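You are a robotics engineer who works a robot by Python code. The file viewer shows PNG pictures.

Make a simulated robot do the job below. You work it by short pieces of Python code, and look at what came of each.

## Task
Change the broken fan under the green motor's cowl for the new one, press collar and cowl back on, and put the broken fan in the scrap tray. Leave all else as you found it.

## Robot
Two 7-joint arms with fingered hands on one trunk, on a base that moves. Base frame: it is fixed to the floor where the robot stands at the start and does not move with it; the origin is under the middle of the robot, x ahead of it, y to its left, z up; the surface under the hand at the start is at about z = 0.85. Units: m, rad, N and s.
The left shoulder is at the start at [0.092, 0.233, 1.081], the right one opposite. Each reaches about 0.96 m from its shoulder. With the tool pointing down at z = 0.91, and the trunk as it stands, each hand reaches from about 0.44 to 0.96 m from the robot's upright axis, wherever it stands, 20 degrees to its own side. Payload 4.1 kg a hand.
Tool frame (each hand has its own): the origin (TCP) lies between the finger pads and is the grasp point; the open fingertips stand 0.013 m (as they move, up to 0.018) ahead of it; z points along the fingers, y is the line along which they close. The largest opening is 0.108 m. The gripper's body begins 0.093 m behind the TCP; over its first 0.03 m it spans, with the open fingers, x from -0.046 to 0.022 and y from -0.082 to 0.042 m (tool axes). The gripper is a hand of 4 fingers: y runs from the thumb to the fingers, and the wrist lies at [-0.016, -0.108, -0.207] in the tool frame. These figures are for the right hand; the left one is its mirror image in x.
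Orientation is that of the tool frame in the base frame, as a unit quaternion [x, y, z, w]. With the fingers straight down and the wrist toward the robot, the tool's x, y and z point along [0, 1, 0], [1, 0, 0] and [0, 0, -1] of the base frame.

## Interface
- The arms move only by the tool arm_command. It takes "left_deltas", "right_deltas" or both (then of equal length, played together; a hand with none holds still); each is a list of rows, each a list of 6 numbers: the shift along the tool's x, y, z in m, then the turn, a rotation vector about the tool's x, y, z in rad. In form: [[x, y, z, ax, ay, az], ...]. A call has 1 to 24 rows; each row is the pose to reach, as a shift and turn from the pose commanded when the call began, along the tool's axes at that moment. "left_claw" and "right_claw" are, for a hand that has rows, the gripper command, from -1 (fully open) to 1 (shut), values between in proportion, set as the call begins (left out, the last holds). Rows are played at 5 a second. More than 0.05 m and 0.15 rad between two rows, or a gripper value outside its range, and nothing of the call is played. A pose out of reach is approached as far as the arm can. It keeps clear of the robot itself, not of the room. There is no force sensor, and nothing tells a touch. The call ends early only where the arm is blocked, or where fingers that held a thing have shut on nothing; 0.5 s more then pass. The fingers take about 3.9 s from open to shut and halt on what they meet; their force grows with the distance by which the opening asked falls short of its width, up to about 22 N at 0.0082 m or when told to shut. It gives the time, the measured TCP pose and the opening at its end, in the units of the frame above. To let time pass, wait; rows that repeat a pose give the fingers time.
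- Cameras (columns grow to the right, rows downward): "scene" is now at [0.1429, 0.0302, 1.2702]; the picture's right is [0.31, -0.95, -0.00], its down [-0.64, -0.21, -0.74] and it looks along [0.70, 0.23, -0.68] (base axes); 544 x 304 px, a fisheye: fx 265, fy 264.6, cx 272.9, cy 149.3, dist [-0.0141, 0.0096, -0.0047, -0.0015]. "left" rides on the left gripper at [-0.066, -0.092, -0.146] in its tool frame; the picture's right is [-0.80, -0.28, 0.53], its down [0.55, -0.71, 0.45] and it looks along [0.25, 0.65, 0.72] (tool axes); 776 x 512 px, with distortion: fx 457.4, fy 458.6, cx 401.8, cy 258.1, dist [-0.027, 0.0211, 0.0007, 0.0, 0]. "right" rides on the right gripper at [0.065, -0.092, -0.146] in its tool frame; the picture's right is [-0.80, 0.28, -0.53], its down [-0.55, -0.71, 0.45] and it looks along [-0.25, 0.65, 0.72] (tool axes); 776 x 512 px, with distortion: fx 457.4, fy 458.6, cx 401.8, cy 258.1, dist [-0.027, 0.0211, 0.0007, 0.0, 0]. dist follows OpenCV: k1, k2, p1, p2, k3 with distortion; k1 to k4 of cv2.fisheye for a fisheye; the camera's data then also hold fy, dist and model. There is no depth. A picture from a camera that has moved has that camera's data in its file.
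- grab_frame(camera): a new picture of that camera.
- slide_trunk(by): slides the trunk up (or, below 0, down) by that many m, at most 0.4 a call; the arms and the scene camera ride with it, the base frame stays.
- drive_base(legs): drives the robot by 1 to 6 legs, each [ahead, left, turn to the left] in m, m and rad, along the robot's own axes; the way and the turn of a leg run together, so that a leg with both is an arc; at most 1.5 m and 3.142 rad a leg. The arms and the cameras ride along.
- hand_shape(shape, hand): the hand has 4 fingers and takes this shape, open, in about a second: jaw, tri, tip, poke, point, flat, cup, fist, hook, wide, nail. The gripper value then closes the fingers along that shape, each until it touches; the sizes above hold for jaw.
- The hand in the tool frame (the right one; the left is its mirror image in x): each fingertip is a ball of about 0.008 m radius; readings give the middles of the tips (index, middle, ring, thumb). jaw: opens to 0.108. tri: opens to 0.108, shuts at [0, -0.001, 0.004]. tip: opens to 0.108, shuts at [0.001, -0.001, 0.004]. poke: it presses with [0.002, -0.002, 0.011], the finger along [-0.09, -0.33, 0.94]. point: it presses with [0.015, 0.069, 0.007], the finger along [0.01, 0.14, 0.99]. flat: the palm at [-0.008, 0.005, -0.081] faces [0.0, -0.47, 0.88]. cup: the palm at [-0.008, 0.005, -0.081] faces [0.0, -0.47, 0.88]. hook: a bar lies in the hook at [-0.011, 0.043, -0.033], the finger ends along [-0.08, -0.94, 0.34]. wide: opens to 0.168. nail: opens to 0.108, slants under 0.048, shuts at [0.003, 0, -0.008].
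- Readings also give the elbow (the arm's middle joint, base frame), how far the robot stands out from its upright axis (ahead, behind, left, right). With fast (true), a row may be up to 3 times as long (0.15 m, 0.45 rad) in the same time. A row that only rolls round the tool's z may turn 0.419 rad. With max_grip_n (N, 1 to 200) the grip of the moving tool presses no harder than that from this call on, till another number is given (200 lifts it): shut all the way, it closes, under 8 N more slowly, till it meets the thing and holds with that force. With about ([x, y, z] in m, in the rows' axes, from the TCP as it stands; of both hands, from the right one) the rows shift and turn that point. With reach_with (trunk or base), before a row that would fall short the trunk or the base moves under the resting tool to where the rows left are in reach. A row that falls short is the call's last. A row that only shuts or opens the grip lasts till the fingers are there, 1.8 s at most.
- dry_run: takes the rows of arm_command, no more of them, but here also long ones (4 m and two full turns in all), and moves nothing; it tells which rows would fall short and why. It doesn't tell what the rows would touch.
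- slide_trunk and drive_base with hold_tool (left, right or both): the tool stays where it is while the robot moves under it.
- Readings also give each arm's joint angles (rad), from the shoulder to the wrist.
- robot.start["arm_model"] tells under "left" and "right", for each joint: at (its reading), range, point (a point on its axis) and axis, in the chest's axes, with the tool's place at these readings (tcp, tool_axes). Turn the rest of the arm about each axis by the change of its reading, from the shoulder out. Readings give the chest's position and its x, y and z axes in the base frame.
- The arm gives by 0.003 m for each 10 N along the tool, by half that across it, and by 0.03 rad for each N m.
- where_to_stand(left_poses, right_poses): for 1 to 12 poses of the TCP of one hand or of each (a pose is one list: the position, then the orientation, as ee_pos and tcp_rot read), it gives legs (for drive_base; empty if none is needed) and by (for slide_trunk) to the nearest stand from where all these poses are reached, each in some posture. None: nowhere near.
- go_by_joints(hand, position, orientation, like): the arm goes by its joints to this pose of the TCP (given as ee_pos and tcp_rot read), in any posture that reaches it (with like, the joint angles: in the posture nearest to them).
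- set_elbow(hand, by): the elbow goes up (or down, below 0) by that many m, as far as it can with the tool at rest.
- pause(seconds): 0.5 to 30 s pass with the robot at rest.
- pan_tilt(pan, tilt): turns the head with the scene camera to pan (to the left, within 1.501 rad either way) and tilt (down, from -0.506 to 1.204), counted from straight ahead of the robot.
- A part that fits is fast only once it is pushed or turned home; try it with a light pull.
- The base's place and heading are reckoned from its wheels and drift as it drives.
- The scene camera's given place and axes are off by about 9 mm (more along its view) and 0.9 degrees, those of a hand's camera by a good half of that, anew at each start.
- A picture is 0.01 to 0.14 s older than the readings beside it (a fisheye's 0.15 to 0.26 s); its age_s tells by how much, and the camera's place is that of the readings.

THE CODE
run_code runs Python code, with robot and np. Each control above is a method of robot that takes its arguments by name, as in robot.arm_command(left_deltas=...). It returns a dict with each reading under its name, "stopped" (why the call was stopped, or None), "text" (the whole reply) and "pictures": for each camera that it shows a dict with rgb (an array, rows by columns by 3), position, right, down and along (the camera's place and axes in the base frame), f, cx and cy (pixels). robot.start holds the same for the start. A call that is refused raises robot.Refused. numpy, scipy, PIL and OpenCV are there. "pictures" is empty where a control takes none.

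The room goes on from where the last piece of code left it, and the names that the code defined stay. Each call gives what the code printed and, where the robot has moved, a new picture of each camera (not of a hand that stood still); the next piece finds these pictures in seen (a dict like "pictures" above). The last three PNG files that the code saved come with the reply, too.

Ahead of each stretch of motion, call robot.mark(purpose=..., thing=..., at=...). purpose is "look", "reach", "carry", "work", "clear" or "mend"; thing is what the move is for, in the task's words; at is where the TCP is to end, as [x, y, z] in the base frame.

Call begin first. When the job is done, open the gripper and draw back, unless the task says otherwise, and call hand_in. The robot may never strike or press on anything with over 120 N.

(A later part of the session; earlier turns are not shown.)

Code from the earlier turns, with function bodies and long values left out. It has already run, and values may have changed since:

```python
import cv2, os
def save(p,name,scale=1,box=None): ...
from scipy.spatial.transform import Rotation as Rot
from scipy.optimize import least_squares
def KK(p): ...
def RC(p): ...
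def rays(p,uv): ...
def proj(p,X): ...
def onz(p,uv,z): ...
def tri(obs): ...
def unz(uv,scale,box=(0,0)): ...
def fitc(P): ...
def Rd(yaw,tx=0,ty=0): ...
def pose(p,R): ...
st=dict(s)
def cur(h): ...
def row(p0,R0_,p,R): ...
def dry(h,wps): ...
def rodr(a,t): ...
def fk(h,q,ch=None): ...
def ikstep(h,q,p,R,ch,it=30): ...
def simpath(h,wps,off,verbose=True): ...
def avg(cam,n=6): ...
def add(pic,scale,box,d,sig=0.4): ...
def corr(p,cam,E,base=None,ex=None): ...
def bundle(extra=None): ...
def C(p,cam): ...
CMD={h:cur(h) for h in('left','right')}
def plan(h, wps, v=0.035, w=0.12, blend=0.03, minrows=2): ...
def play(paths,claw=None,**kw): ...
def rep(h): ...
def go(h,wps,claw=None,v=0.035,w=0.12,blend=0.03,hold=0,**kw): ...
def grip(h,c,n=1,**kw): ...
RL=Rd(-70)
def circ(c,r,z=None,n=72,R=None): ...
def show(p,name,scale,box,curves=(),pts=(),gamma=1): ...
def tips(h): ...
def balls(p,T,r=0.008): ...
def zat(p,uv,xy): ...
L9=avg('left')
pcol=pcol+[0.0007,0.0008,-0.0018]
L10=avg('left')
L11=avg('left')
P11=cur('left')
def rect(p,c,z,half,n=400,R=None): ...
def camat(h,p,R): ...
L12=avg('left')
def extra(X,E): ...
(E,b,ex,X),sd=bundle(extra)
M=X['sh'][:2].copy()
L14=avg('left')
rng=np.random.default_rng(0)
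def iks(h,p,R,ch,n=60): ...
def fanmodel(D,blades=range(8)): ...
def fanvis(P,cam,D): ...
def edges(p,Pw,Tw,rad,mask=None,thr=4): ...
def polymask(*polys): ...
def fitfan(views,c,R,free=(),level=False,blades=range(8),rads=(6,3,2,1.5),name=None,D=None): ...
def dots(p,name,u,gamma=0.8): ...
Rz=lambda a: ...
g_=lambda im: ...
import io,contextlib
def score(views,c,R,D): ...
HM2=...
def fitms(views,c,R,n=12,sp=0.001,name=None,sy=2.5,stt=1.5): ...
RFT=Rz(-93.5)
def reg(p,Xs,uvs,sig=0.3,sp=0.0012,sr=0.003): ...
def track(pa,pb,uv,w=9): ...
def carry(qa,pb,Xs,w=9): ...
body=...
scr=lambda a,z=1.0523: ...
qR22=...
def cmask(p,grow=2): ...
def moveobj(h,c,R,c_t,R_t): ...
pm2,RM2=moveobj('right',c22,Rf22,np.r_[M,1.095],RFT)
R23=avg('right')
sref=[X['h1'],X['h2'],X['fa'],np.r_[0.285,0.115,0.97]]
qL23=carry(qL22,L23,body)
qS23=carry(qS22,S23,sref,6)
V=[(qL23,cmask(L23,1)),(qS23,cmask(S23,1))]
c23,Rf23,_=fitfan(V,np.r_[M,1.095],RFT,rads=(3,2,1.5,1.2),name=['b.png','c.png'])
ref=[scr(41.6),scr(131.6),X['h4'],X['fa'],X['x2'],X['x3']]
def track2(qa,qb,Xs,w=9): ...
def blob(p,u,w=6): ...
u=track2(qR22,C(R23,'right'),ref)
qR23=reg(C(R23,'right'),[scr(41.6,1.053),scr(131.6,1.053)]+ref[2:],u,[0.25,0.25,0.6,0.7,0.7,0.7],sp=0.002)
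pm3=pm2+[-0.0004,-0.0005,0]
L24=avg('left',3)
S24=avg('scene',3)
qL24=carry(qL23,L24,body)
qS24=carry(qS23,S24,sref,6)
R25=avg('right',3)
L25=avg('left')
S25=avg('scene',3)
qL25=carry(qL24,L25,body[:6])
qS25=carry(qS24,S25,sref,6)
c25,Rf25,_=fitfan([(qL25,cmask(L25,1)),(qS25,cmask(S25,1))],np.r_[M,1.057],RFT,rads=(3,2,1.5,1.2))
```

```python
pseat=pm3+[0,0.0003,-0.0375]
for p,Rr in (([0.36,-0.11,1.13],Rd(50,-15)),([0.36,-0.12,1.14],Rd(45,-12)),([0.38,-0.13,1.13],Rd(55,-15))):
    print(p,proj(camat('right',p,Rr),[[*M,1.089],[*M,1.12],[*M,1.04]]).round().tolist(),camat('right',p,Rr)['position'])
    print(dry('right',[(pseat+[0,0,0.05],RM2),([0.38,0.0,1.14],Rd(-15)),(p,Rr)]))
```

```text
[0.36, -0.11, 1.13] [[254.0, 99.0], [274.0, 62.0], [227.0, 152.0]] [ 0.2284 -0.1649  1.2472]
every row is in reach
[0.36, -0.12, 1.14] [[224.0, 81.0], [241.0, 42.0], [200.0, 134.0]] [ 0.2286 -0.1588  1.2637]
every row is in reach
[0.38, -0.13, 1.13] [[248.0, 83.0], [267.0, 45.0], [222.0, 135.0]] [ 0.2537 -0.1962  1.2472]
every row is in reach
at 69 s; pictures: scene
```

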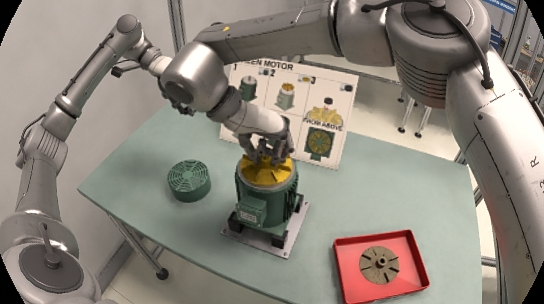

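```python
PR=np.array([0.36,-0.11,1.125]);RR=Rd(50,-15)
robot.mark(purpose='clear',thing="new fan",at=PR.tolist())
r=play({'right':[(pseat-[0,0,0.002],RM2),(pseat,RM2),(pseat,RM2),(pseat,RM2)]},{'right':1-2*0.027/0.108})
if st['right_finger_gap']<0.023: r=grip('right',1-2*0.027/0.108)
assert st['right_finger_gap']>0.023
r=go('right',[(pseat+[0,0,0.06],RM2),([0.38,0.0,1.14],Rd(-15)),(PR,RR)],v=0.03,w=0.135,blend=0.025)
R26=avg('right');L26=avg('left');S26=avg('scene')
qL26=carry(qL25,L26,body[:6]);qS26=carry(qS25,S26,sref,6)
c26,Rf26,_=fitfan([(qL26,None),(qS26,None)],np.r_[M,1.057],RFT,rads=(3,2,1.5,1.2))
save(g_(np.vstack([L12['rgb'][10:150,410:580],L26['rgb'][10:150,410:580]])),'a.png',6)
save(g_(np.hstack([L11['rgb'][290:400,350:460],L26['rgb'][290:400,350:460]])),'b.png',7)
```

```text
right t 70.6 pos [0.3756 0.1091 1.0756] dev mm [ 0.7 -2.7  0.4] rot [-0.003  -0.0008  0.0034] gap 0.0275 
  tips [[0.0103, 0.0201, 0.005], [-0.0088, 0.0198, 0.0028], [-0.0267, -0.0057, -0.0698], [-0.0017, -0.0202, 0.0019]] 
  q [2.075, 0.033, -1.688, 1.134, -1.361, 1.806, -0.623] chest [-0.1265, -0.0555, 1.2327]
right t 74.9 pos [ 0.3601 -0.1107  1.1258] dev mm [ 0.1 -0.7  0.8] rot [-0.0034  0.0005  0.0002] gap 0.0267 
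  tips [[0.0087, 0.0211, 0.0041], [-0.0096, 0.0217, 0.0039], [-0.0273, -0.0088, -0.0597], [-0.0011, -0.0226, 0.0027]] 
  q [1.941, 1.237, -1.723, 2.244, -1.927, 0.503, -2.25] chest [-0.1267, -0.0585, 1.2316]
reg [ 0.0009  0.0004 -0.0003 -0.001  -0.0003 -0.0016] res [ 0.   0.2  0.1  0.   0.   0.1  0.   0.1 -0.1 -0.1 -0.  -0.4]
reg [-0.0001 -0.0015 -0.0001 -0.0037 -0.0009  0.0026] res [ 0.   0.3 -0.5  0.1 -0.  -0.2  0.5 -0.1]
fan [0.3759 0.1083 1.0572] ypr [-93.93   0.08  -0.04] axis [0.0013 0.0006 1.    ] n 782 med 0.27 {}
at 75 s; pictures: scene, right, a.png, b.png
```

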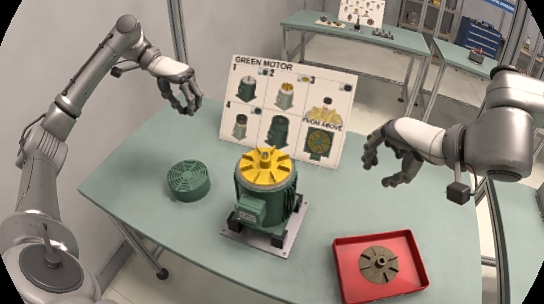

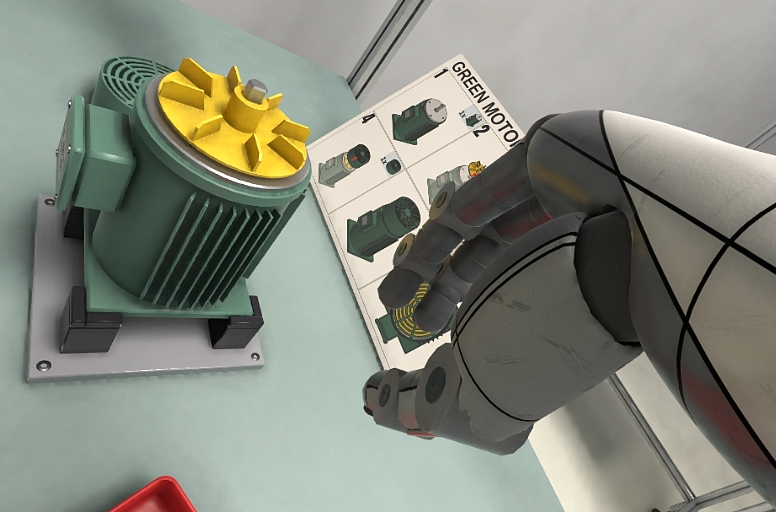

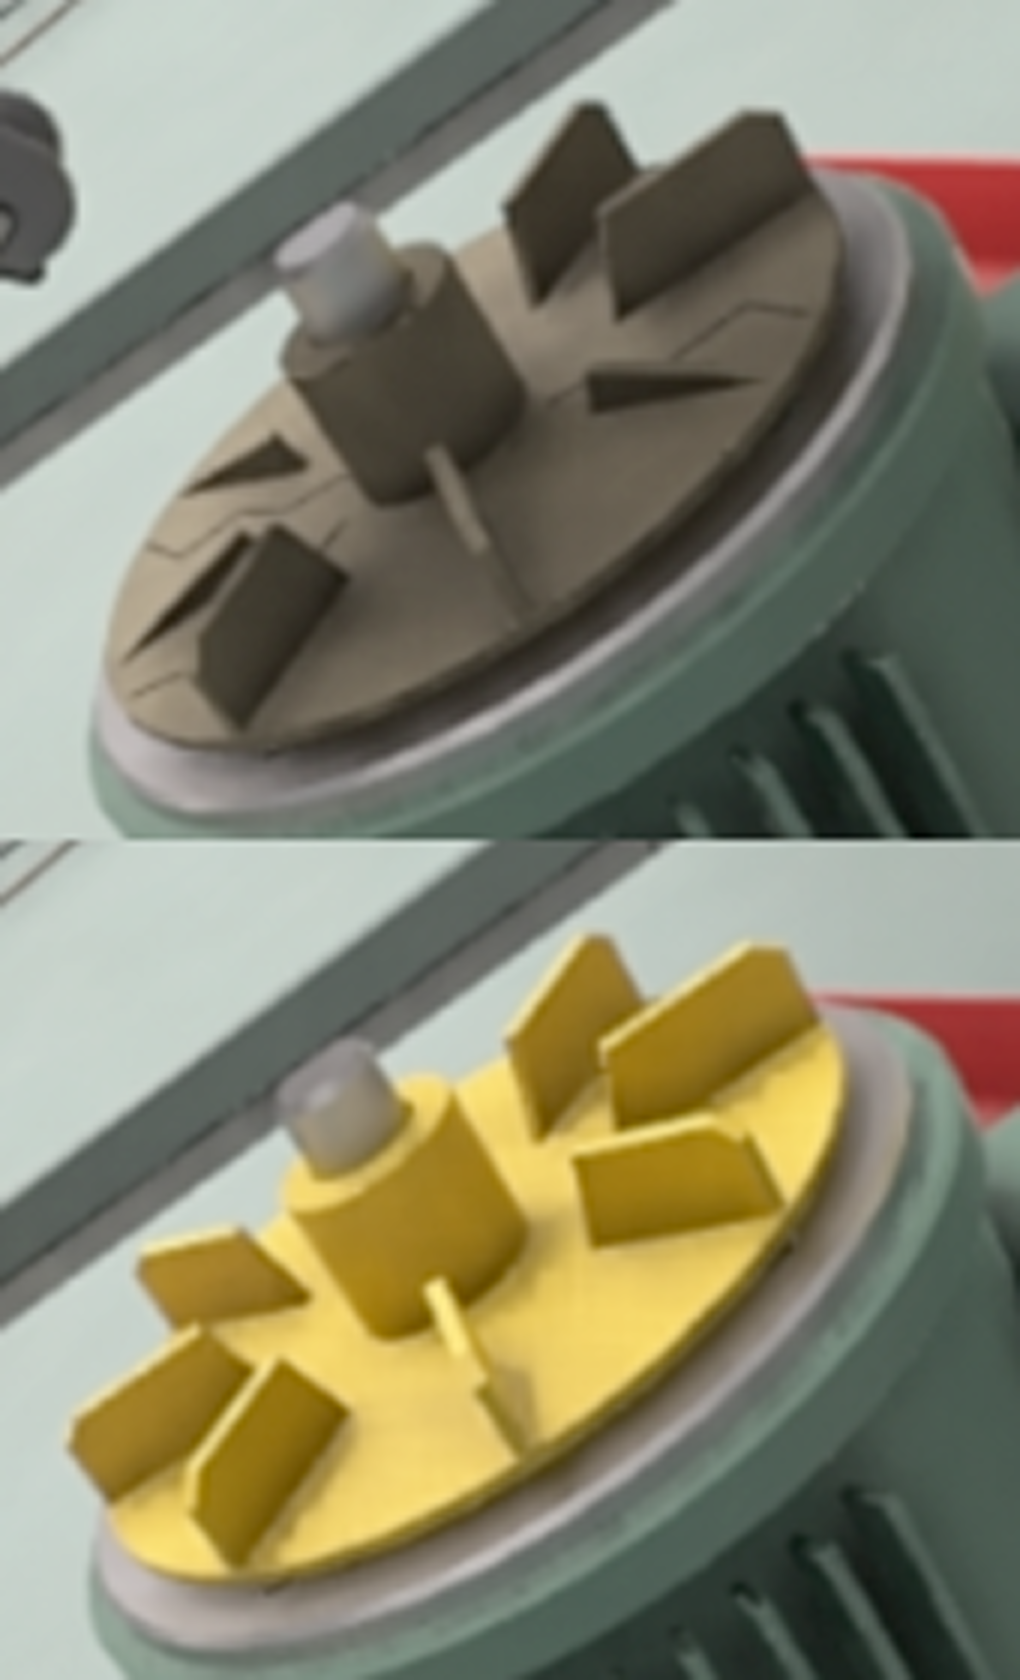

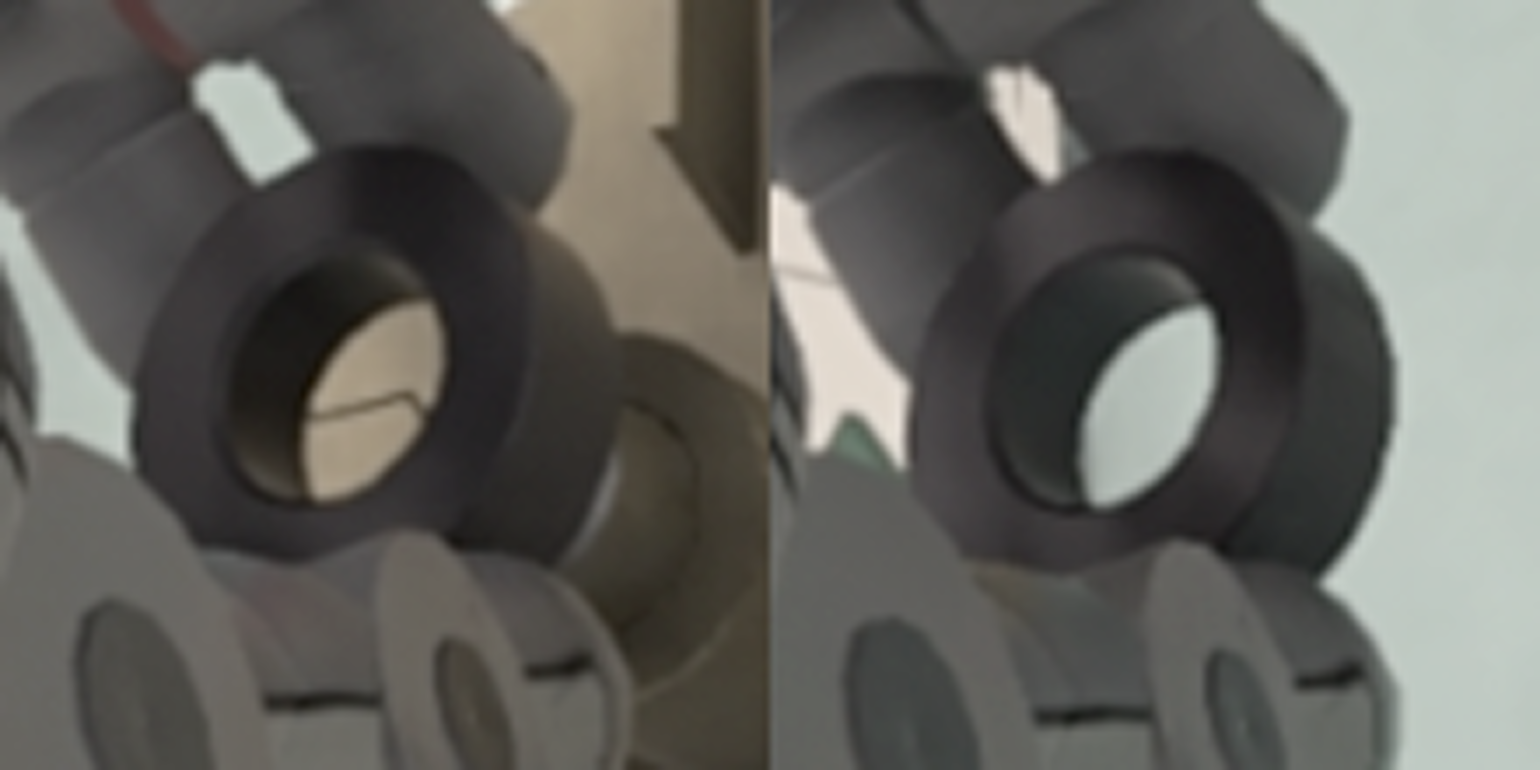

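```python
robot.mark(purpose='carry',thing="collar",at=pcol.tolist())
wl=[([0.42,0.24,1.13],Rd(-78,-6)),(pcol+[0,0,0.045],RL),(pcol+[0,0,0.02],RL)]
print(dry('left',wl))
r=go('left',wl,v=0.03,blend=0.025)
L27=avg('left');R27=avg('right');S27=avg('scene');P27=cur('left');print(P11[0],P27[0],(P27[1]*P11[1].inv()).as_rotvec())
save(g_(np.hstack([L11['rgb'][260:460,350:620],L27['rgb'][260:460,350:620]])),'a.png',3)
qR27=C(R27,'right')
c_,R_,_=fitms([(qR27,cmask(R27,1))],np.r_[M,1.057],RFT,n=6,sy=1,stt=0.3)
qR27['position']=qR27['position']-(c_-np.r_[M,1.057])
show(qR27,'b.png',9,(200,20,330,140),[circ(M,0.0055,1.0897),circ(M,0.014,1.0995),circ(M,0.014,1.108),circ(M,0.0124,1.0785)],gamma=0.7)
```

```text
every row is in reach
left t 77.8 pos [0.3765 0.1112 1.1093] dev mm [-1.3 -0.6  4.4] rot [0.0039 0.0007 0.0026] gap 0.0173 
  tips [[-0.0101, 0.015, 0.0054], [0.0081, 0.0154, 0.0039], [0.0264, -0.0036, -0.0707], [0.0006, -0.0193, 0.0014]] 
  q [0.913, 1.147, -0.499, 2.332, 1.649, -1.316, 0.089] chest [-0.127, -0.059, 1.2317]
[0.3758 0.11   1.1065] [0.3765 0.1112 1.1093] [-0.0011  0.0059 -0.0003]
score 273
fan [0.3724 0.1081 1.0576] ypr [-94.12   0.18   0.13] axis [ 0.0031 -0.0022  1.    ] n 349 med 0.14 {}
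at 78 s; pictures: scene, left, a.png, b.png
```

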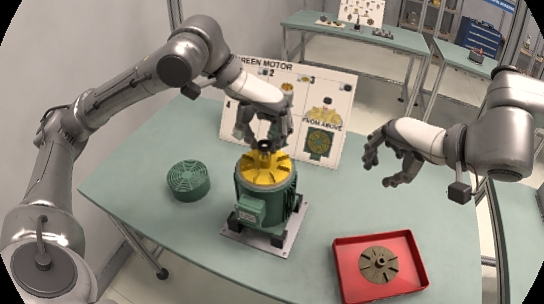

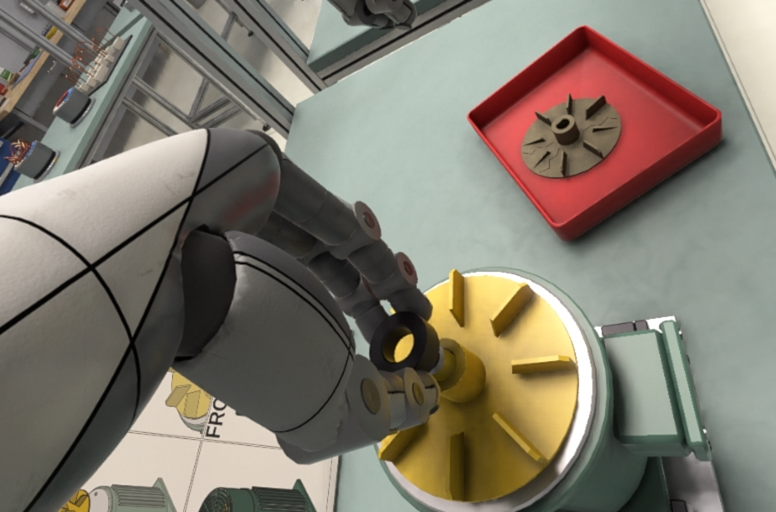

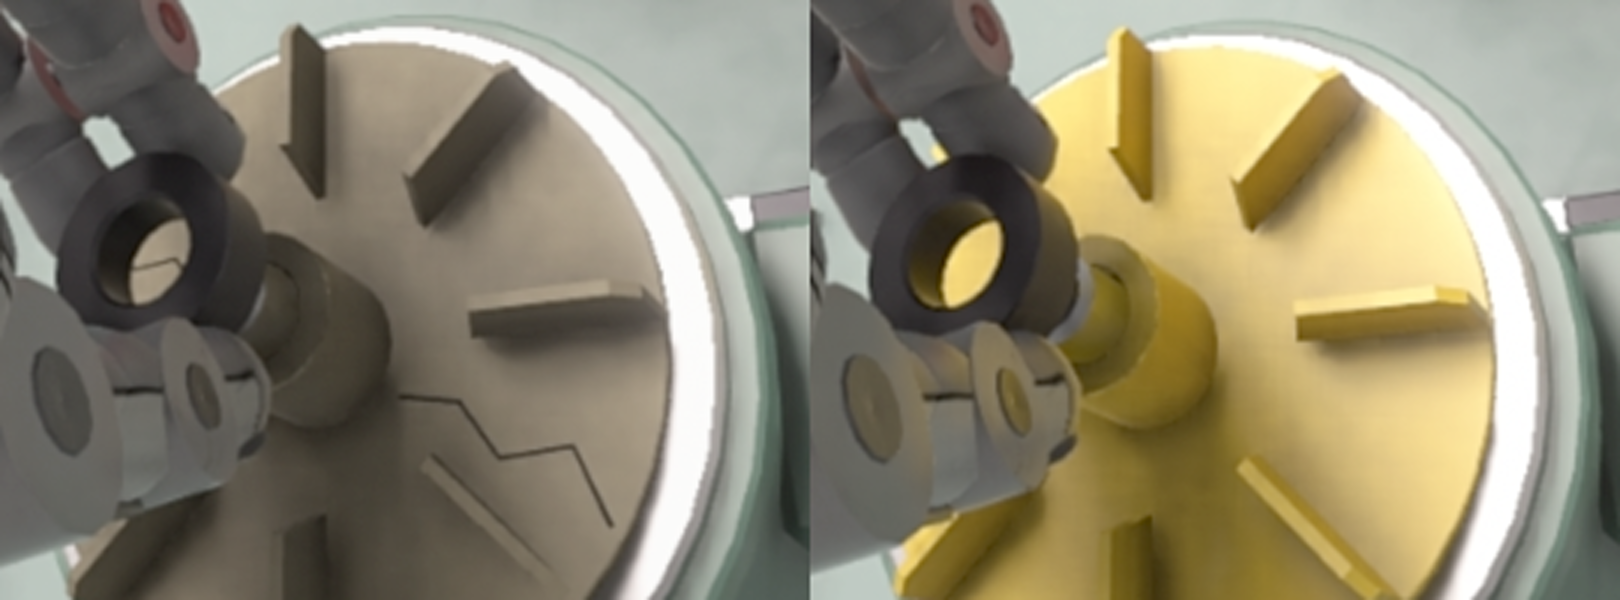

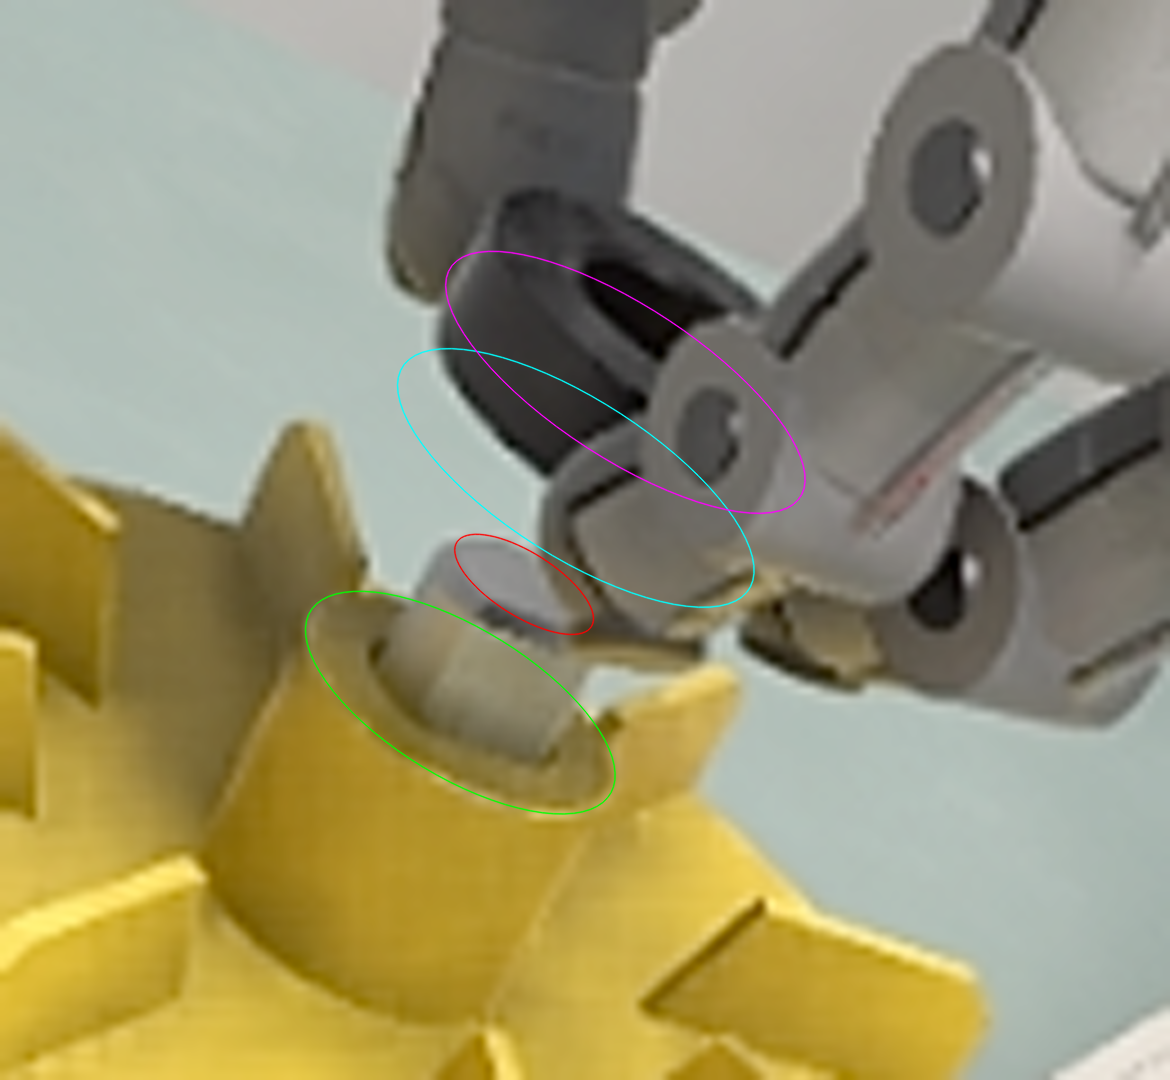

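```python
LM=polymask([[0,100],[400,230],[435,300],[445,345],[443,410],[400,440],[300,470],[0,512]])
def byfan(p,cam,mask,blades=range(8),yaw=-93.8):
    q=C(p,cam);best=None
    for k in range(8):
        with contextlib.redirect_stdout(io.StringIO()):
            o=fitfan([(q,mask)],np.r_[M,1.057]+(rng.normal(0,0.001,3) if k else 0),Rz(yaw),level=True,blades=blades,rads=(4,2,1.5,1.2))
        sc=score([(q,mask)],*o)
        if best is None or sc>best[0]: best=(sc,o)
    d=best[1][0]-np.r_[M,1.057];q['position']=q['position']-d;print('byfan',best[0],d);return q
qL9=byfan(L9,'left',LM,(0,3,4,6,7),-93.3);qL10=byfan(L10,'left',LM,(0,3,4,6,7),-93.3);qL11=byfan(L11,'left',LM,(0,3,4,6,7),-93.3);qL27=byfan(L27,'left',LM)
def fitring(views,c,R,D,free=(),level=False,rads=(4,2,1.5),name=None):
    D=dict(D);c=np.array(c,float);a=np.linspace(0,2*np.pi,60,endpoint=False);U=np.c_[np.cos(a),np.sin(a),0*a];Tt=np.c_[-np.sin(a),np.cos(a),0*a]
    mod=lambda D:np.vstack([U*D['ro']+[0,0,D['h']],U*D['ro'],U*D['ri']+[0,0,D['h']],U*D['ri']]);T=np.vstack([Tt]*4)
    for rad in rads:
        P=mod(D);data=[]
        for p,mask in views:
            d=R.inv().apply(p['position']-c)-P;d/=np.linalg.norm(d,axis=1)[:,None];Q=P[:,None]+d[:,None]*np.arange(0.0003,0.03,0.0003)[None,:,None]
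            rr=np.hypot(Q[...,0],Q[...,1]);vis=~((rr>D['ri'])&(rr<D['ro'])&(Q[...,2]>0)&(Q[...,2]<D['h'])).any(1)
            e,n,ok=edges(p,R.apply(P)+c,R.apply(T),rad,mask,3);data.append((p,e,n,ok&vis))
        def un(v):
            D2=dict(D);D2.update({k:D[k]+v[5+i] for i,k in enumerate(free)});return c+v[:3],Rot.from_rotvec(np.r_[v[3:5],0]*(0 if level else 50))*R,D2
        def f(v):
            c2,R2,D2=un(v);P2=mod(D2);return np.concatenate([((proj(p,R2.apply(P2[ok])+c2)-e[ok])*n[ok]).sum(1) for p,e,n,ok in data]+[v*100])
        r=least_squares(f,np.zeros(5+len(free)),loss='cauchy',f_scale=0.5,x_scale=1e-3);c,R,D=un(r.x)
    print('ring',c.round(5),'off mm',((c[:2]-M)*1e3).round(2),'axis',R.apply([0,0,1]),'n',len(r.fun),'med %.2f'%np.median(np.abs(r.fun)),{k:round(float(v),5) for k,v in D.items()})
    if name:
        for (p,e,n,ok),nm in zip(data,name): dots(p,nm,proj(p,R.apply(mod(D)[ok])+c),0.6)
    return c,R,D
DC=dict(ro=0.0138,ri=0.0073,h=0.009)
LMc=polymask([[360,368],[385,365],[408,363],[430,369],[445,400],[360,420]])
RMc=polymask(unz([[540,480],[640,400],[680,320],[760,290],[900,200],[1100,700],[540,640]],9,(200,20)))
I=Rot.identity()
cc,Rc,DC=fitring([(qL27,LMc),(qR27,RMc)],np.r_[M,1.1025]+[0.0005,0.0005,0],I,DC,level=True)
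cc,Rc,DC=fitring([(qL27,LMc),(qR27,RMc)],cc,I,DC,free=('ro','ri','h'),rads=(2,1.5,1.5),name=['a.png','b.png'])
for q in (qL10,qL11,qL27): print(q['position']+RC(q)@(RC(qL27).T@(cc-qL27['position']))-np.r_[M,0])
```

```text
byfan 140 [ 0.001  -0.0002 -0.0001]
byfan 148 [-0.0011  0.0004 -0.0001]
byfan 173 [-0.0009  0.0002 -0.0012]
byfan 209 [ 0.0002 -0.0009 -0.0009]
ring [0.3772 0.1105 1.1039] off mm [1.1  1.24] axis [0. 0. 1.] n 207 med 0.26 {'ro': 0.0138, 'ri': 0.0073, 'h': 0.009}
ring [0.3772 0.1105 1.1036] off mm [1.13 1.24] axis [-0.0064 -0.0061  1.    ] n 206 med 0.25 {'ro': 0.01371, 'ri': 0.00741, 'h': 0.00942}
[0.0001 0.0006 1.0796]
[-0.0002  0.0008  1.1001]
[0.0011 0.0012 1.1036]
at 78 s; pictures: a.png, b.png
```

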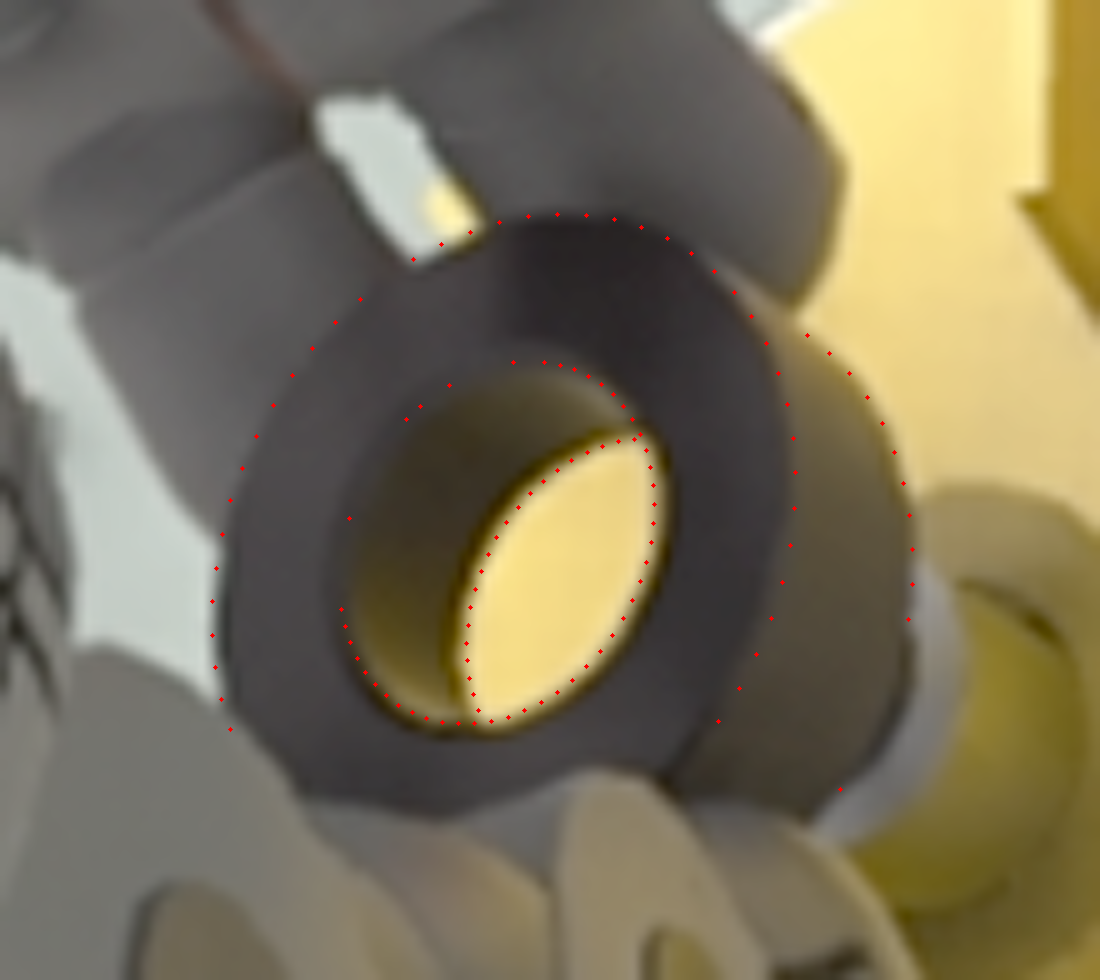

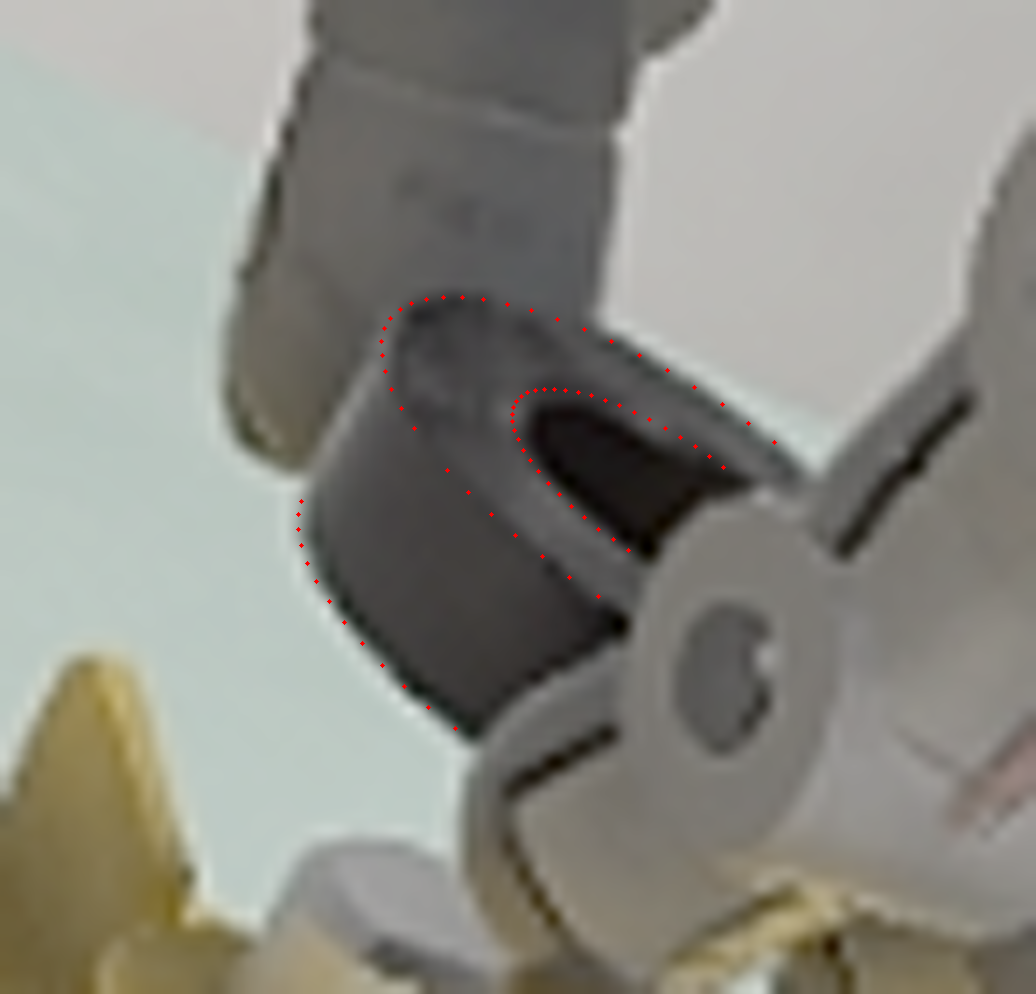

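```python
c9,_,_=fitring([(qL9,None)],np.r_[M,1.079],I,DC,level=True,rads=(3,2,1.5))
c10,_,_=fitring([(qL10,LMc)],np.r_[M,1.079],I,DC,level=True,rads=(3,2,1.5))
pk=CMD['left'][0]+[-0.0011,-0.0011,0]
r=play({'left':[(pk-[0,0,z],RL) for z in (0.002,0.006,0.009,0.012,0.014,0.016,0.018,0.020)]})
def colcheck(z,name=('a.png','b.png')):
    Lx=avg('left',4);Rx=avg('right',4)
    ql=byfan(Lx,'left',LM);qr=carry(qR27,Rx,[X['h2'],X['h3'],np.r_[M+[-0.03,-0.03],1.06],np.r_[M+[0,-0.045],1.06],np.r_[M+[-0.045,0.003],1.06]])
    u=proj(qr,np.r_[M,z])-proj(qR27,cc);m=np.roll(RMc,np.round(u[0][::-1]).astype(int),(0,1))
    o=fitring([(ql,LMc),(qr,m)],np.r_[M,z],I,DC,rads=(3,2,1.5))
    save(g_(np.hstack([L10['rgb'][290:400,350:470],Lx['rgb'][290:400,350:470]])),name[0],7)
    show(qr,name[1],9,(200,40,310,140),gamma=0.7)
    return o,ql,qr
o=colcheck(1.0836)
```

```text
ring [0.3751 0.1098 1.0809] off mm [-0.95  0.46] axis [0. 0. 1.] n 131 med 0.24 {'ro': 0.01371, 'ri': 0.00741, 'h': 0.00942}
ring [0.3752 0.1098 1.0807] off mm [-0.87  0.49] axis [0. 0. 1.] n 107 med 0.33 {'ro': 0.01371, 'ri': 0.00741, 'h': 0.00942}
left t 79.9 pos [0.3747 0.1091 1.0893] dev mm [-2.  -1.6  4.4] rot [0.0039 0.0007 0.0026] gap 0.0177 
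  tips [[-0.0105, 0.0152, 0.0047], [0.0081, 0.0154, 0.0039], [0.0264, -0.0036, -0.0707], [0.0006, -0.0193, 0.0014]] 
  q [0.871, 1.138, -0.522, 2.347, 1.597, -1.292, 0.084] chest [-0.127, -0.0591, 1.2338]
byfan 177 [0.0002 0.0006 0.0005]
reg [-0.     -0.0007  0.      0.0006 -0.0004  0.0001] res [ 0.1 -0.1 -0.1  0.1  0.1 -0.1  0.1  0.2 -0.5 -0.1]
ring [0.3762 0.1094 1.0823] off mm [0.15 0.14] axis [ 0.0309 -0.0138  0.9994] n 161 med 0.40 {'ro': 0.01371, 'ri': 0.00741, 'h': 0.00942}
at 80 s; pictures: scene, left, a.png, b.png
```

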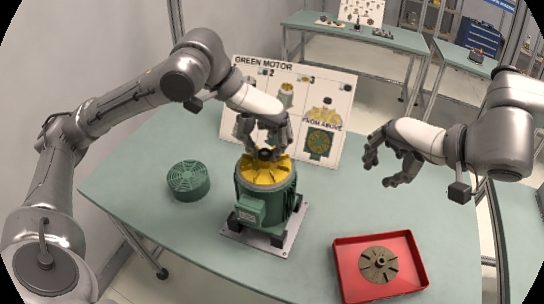

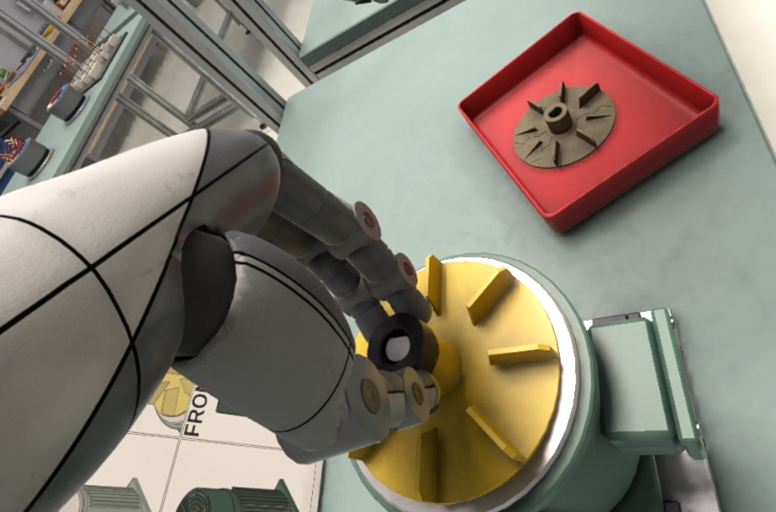

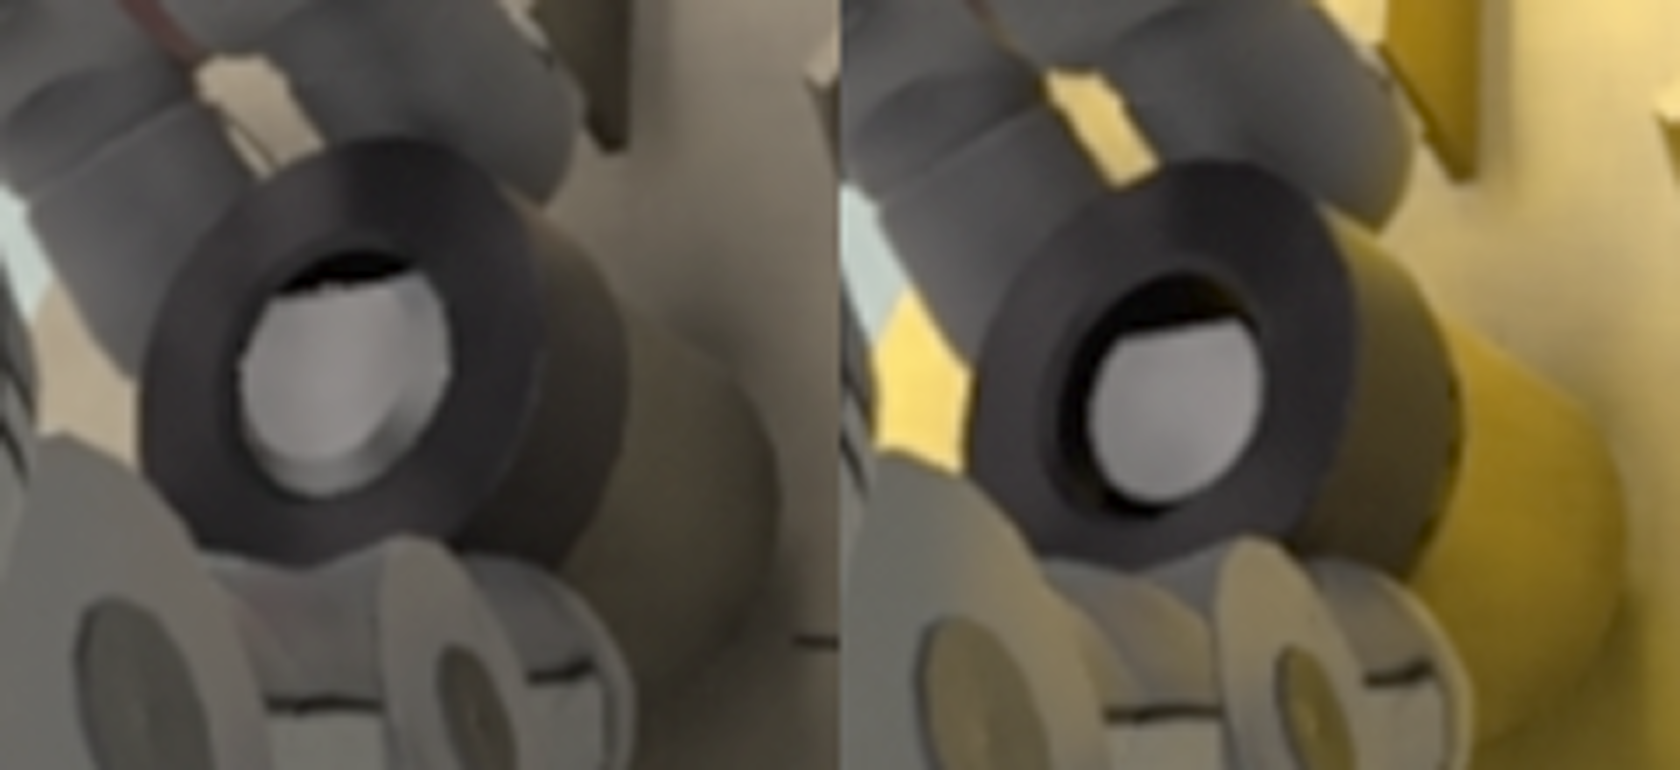

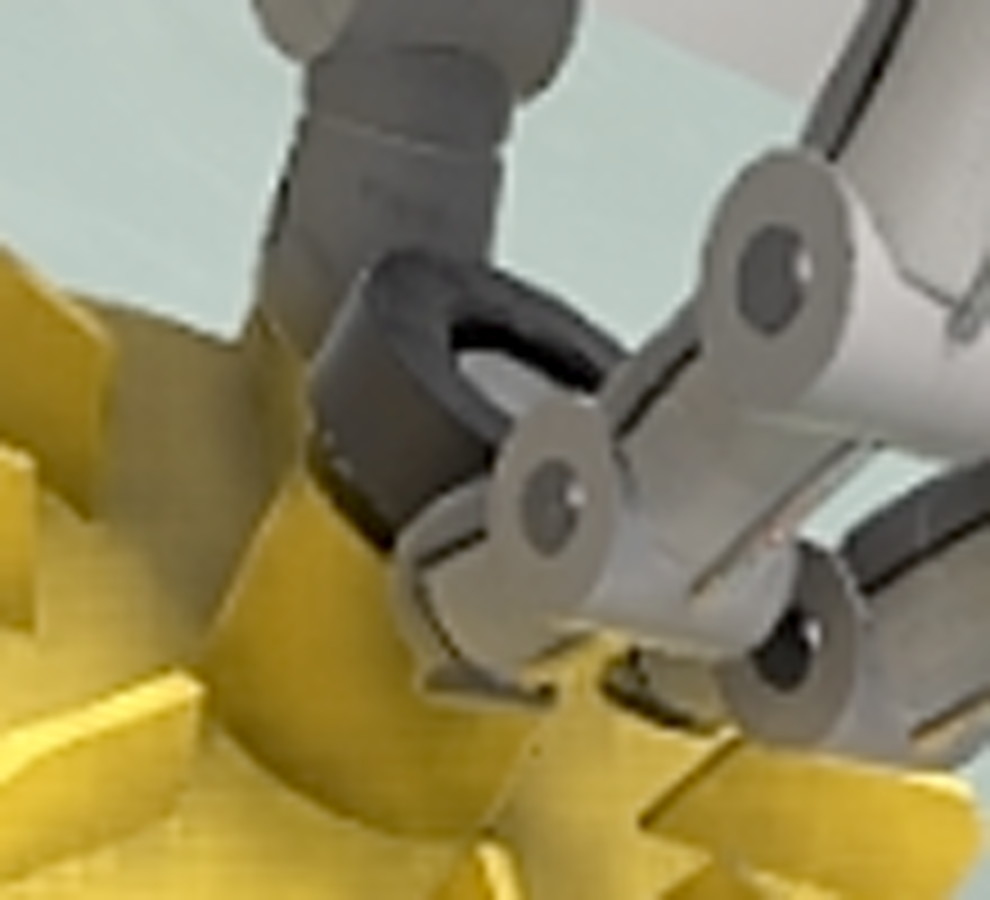

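```python
pk=pk+[0.0002,0.0005,0]
robot.mark(purpose='work',thing="collar",at=(pk-[0,0,0.024]).tolist())
r=play({'left':[(pk-[0,0,z],RL) for z in (0.0215,0.023,0.025,0.027,0.0285,0.029)]})
o=colcheck(1.0795)
```

```text
left t 81.6 pos [0.3748 0.1094 1.0848] dev mm [-2.1 -1.8  8.9] rot [ 0.0043 -0.0013  0.0049] gap 0.0174 
  tips [[-0.0105, 0.0152, 0.0047], [0.0081, 0.0154, 0.0039], [0.0264, -0.0036, -0.0707], [0.0011, -0.0184, 0.0036]] 
  q [0.859, 1.138, -0.525, 2.347, 1.585, -1.283, 0.079] chest [-0.1285, -0.0594, 1.2329]
byfan 163 [-0.0005 -0.0001  0.001 ]
reg [-0.0001 -0.0007  0.0002  0.0001  0.0002 -0.0001] res [ 0.  -0.1 -0.   0.1  0.1 -0.1  0.1  0.1 -0.3  0. ]
ring [0.3764 0.1093 1.0795] off mm [0.29 0.  ] axis [-0.0092  0.0116  0.9999] n 171 med 0.26 {'ro': 0.01371, 'ri': 0.00741, 'h': 0.00942}
at 82 s; pictures: scene, left, a.png, b.png
```

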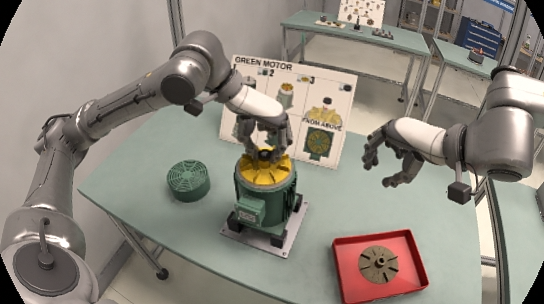

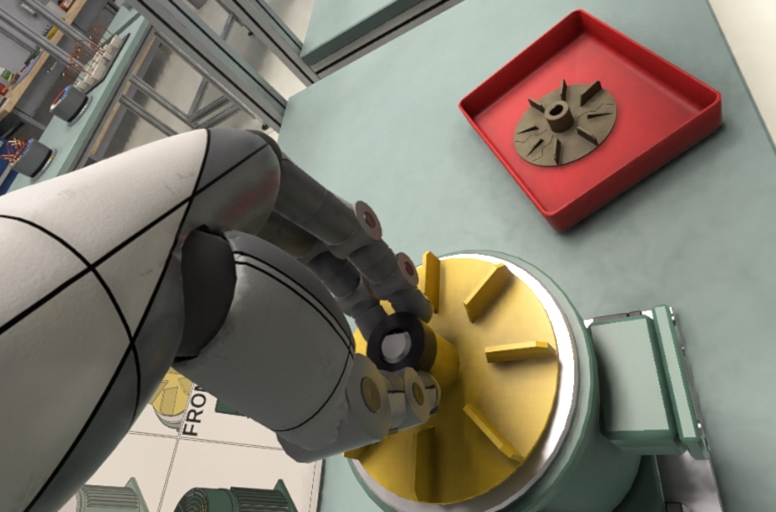

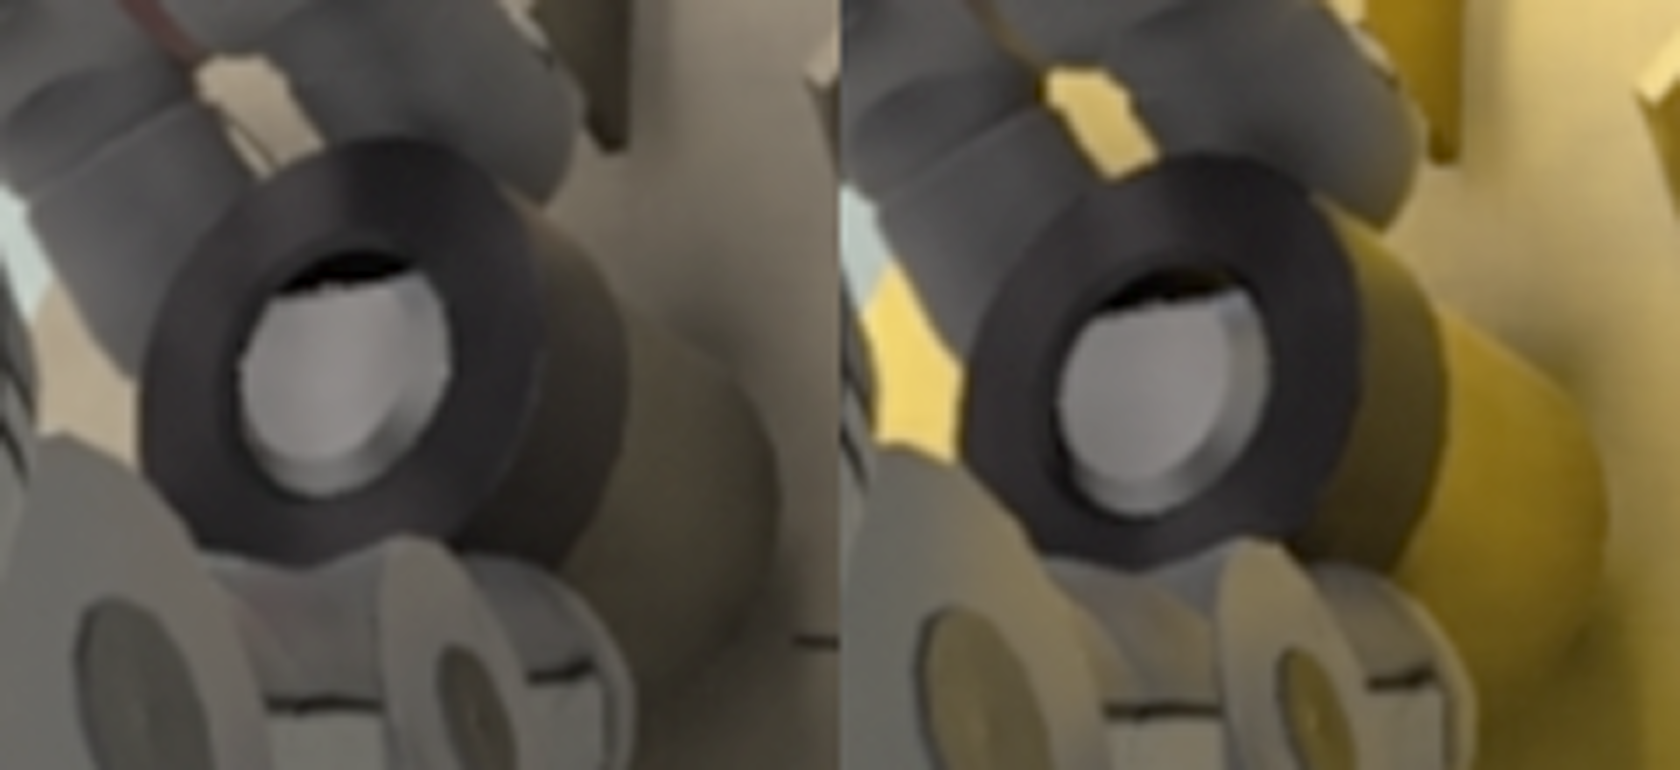

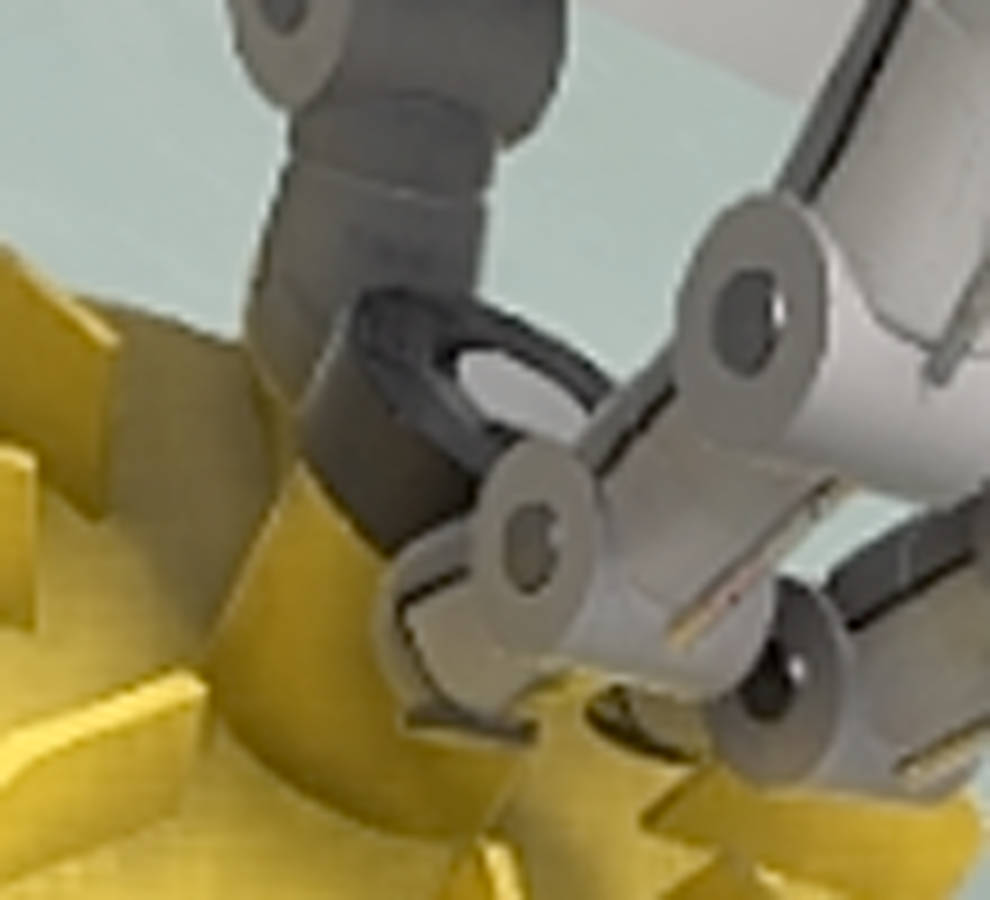

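```python
r=play({'left':[(pk-[0,0,z],RL) for z in (0.0305,0.031,0.028,0.0248)]})
r=play({'left':[(pk-[0,0,z],RL) for z in (0.0248,0.0245,0.024,0.023,0.022,0.021)]},{'left':1},max_grip_n=2)
o=colcheck(1.0795)
```

```text
left t 82.9 pos [0.3748 0.1091 1.0852] dev mm [-2.1 -2.1  5.1] rot [0.0039 0.0007 0.0049] gap 0.0176 
  tips [[-0.0104, 0.0141, 0.0039], [0.0081, 0.0154, 0.0039], [0.0264, -0.0036, -0.0707], [0.0013, -0.0197, 0.002]] 
  q [0.862, 1.136, -0.525, 2.351, 1.587, -1.286, 0.082] chest [-0.1271, -0.0584, 1.2331]
left t 84.6 pos [0.3761 0.1085 1.088 ] dev mm [-0.8 -2.7  4.1] rot [0.0036 0.0027 0.0026] gap 0.0208 
  tips [[-0.0102, 0.0158, 0.005], [0.0093, 0.0169, 0.005], [0.0269, -0.0071, -0.0652], [0.0012, -0.0212, 0.0029]] 
  q [0.869, 1.136, -0.525, 2.347, 1.593, -1.29, 0.084] chest [-0.127, -0.0586, 1.2332]
byfan 170 [ 0.0006 -0.0003  0.0008]
reg [ 0.0002 -0.0006  0.0001  0.0005 -0.      0.0003] res [ 0.1 -0.1 -0.1  0.1  0.1 -0.1  0.1  0.1 -0.3  0. ]
ring [0.3762 0.1094 1.0797] off mm [0.12 0.07] axis [-0.0062  0.0139  0.9999] n 165 med 0.26 {'ro': 0.01371, 'ri': 0.00741, 'h': 0.00942}
at 85 s; pictures: scene, left, a.png, b.png
```

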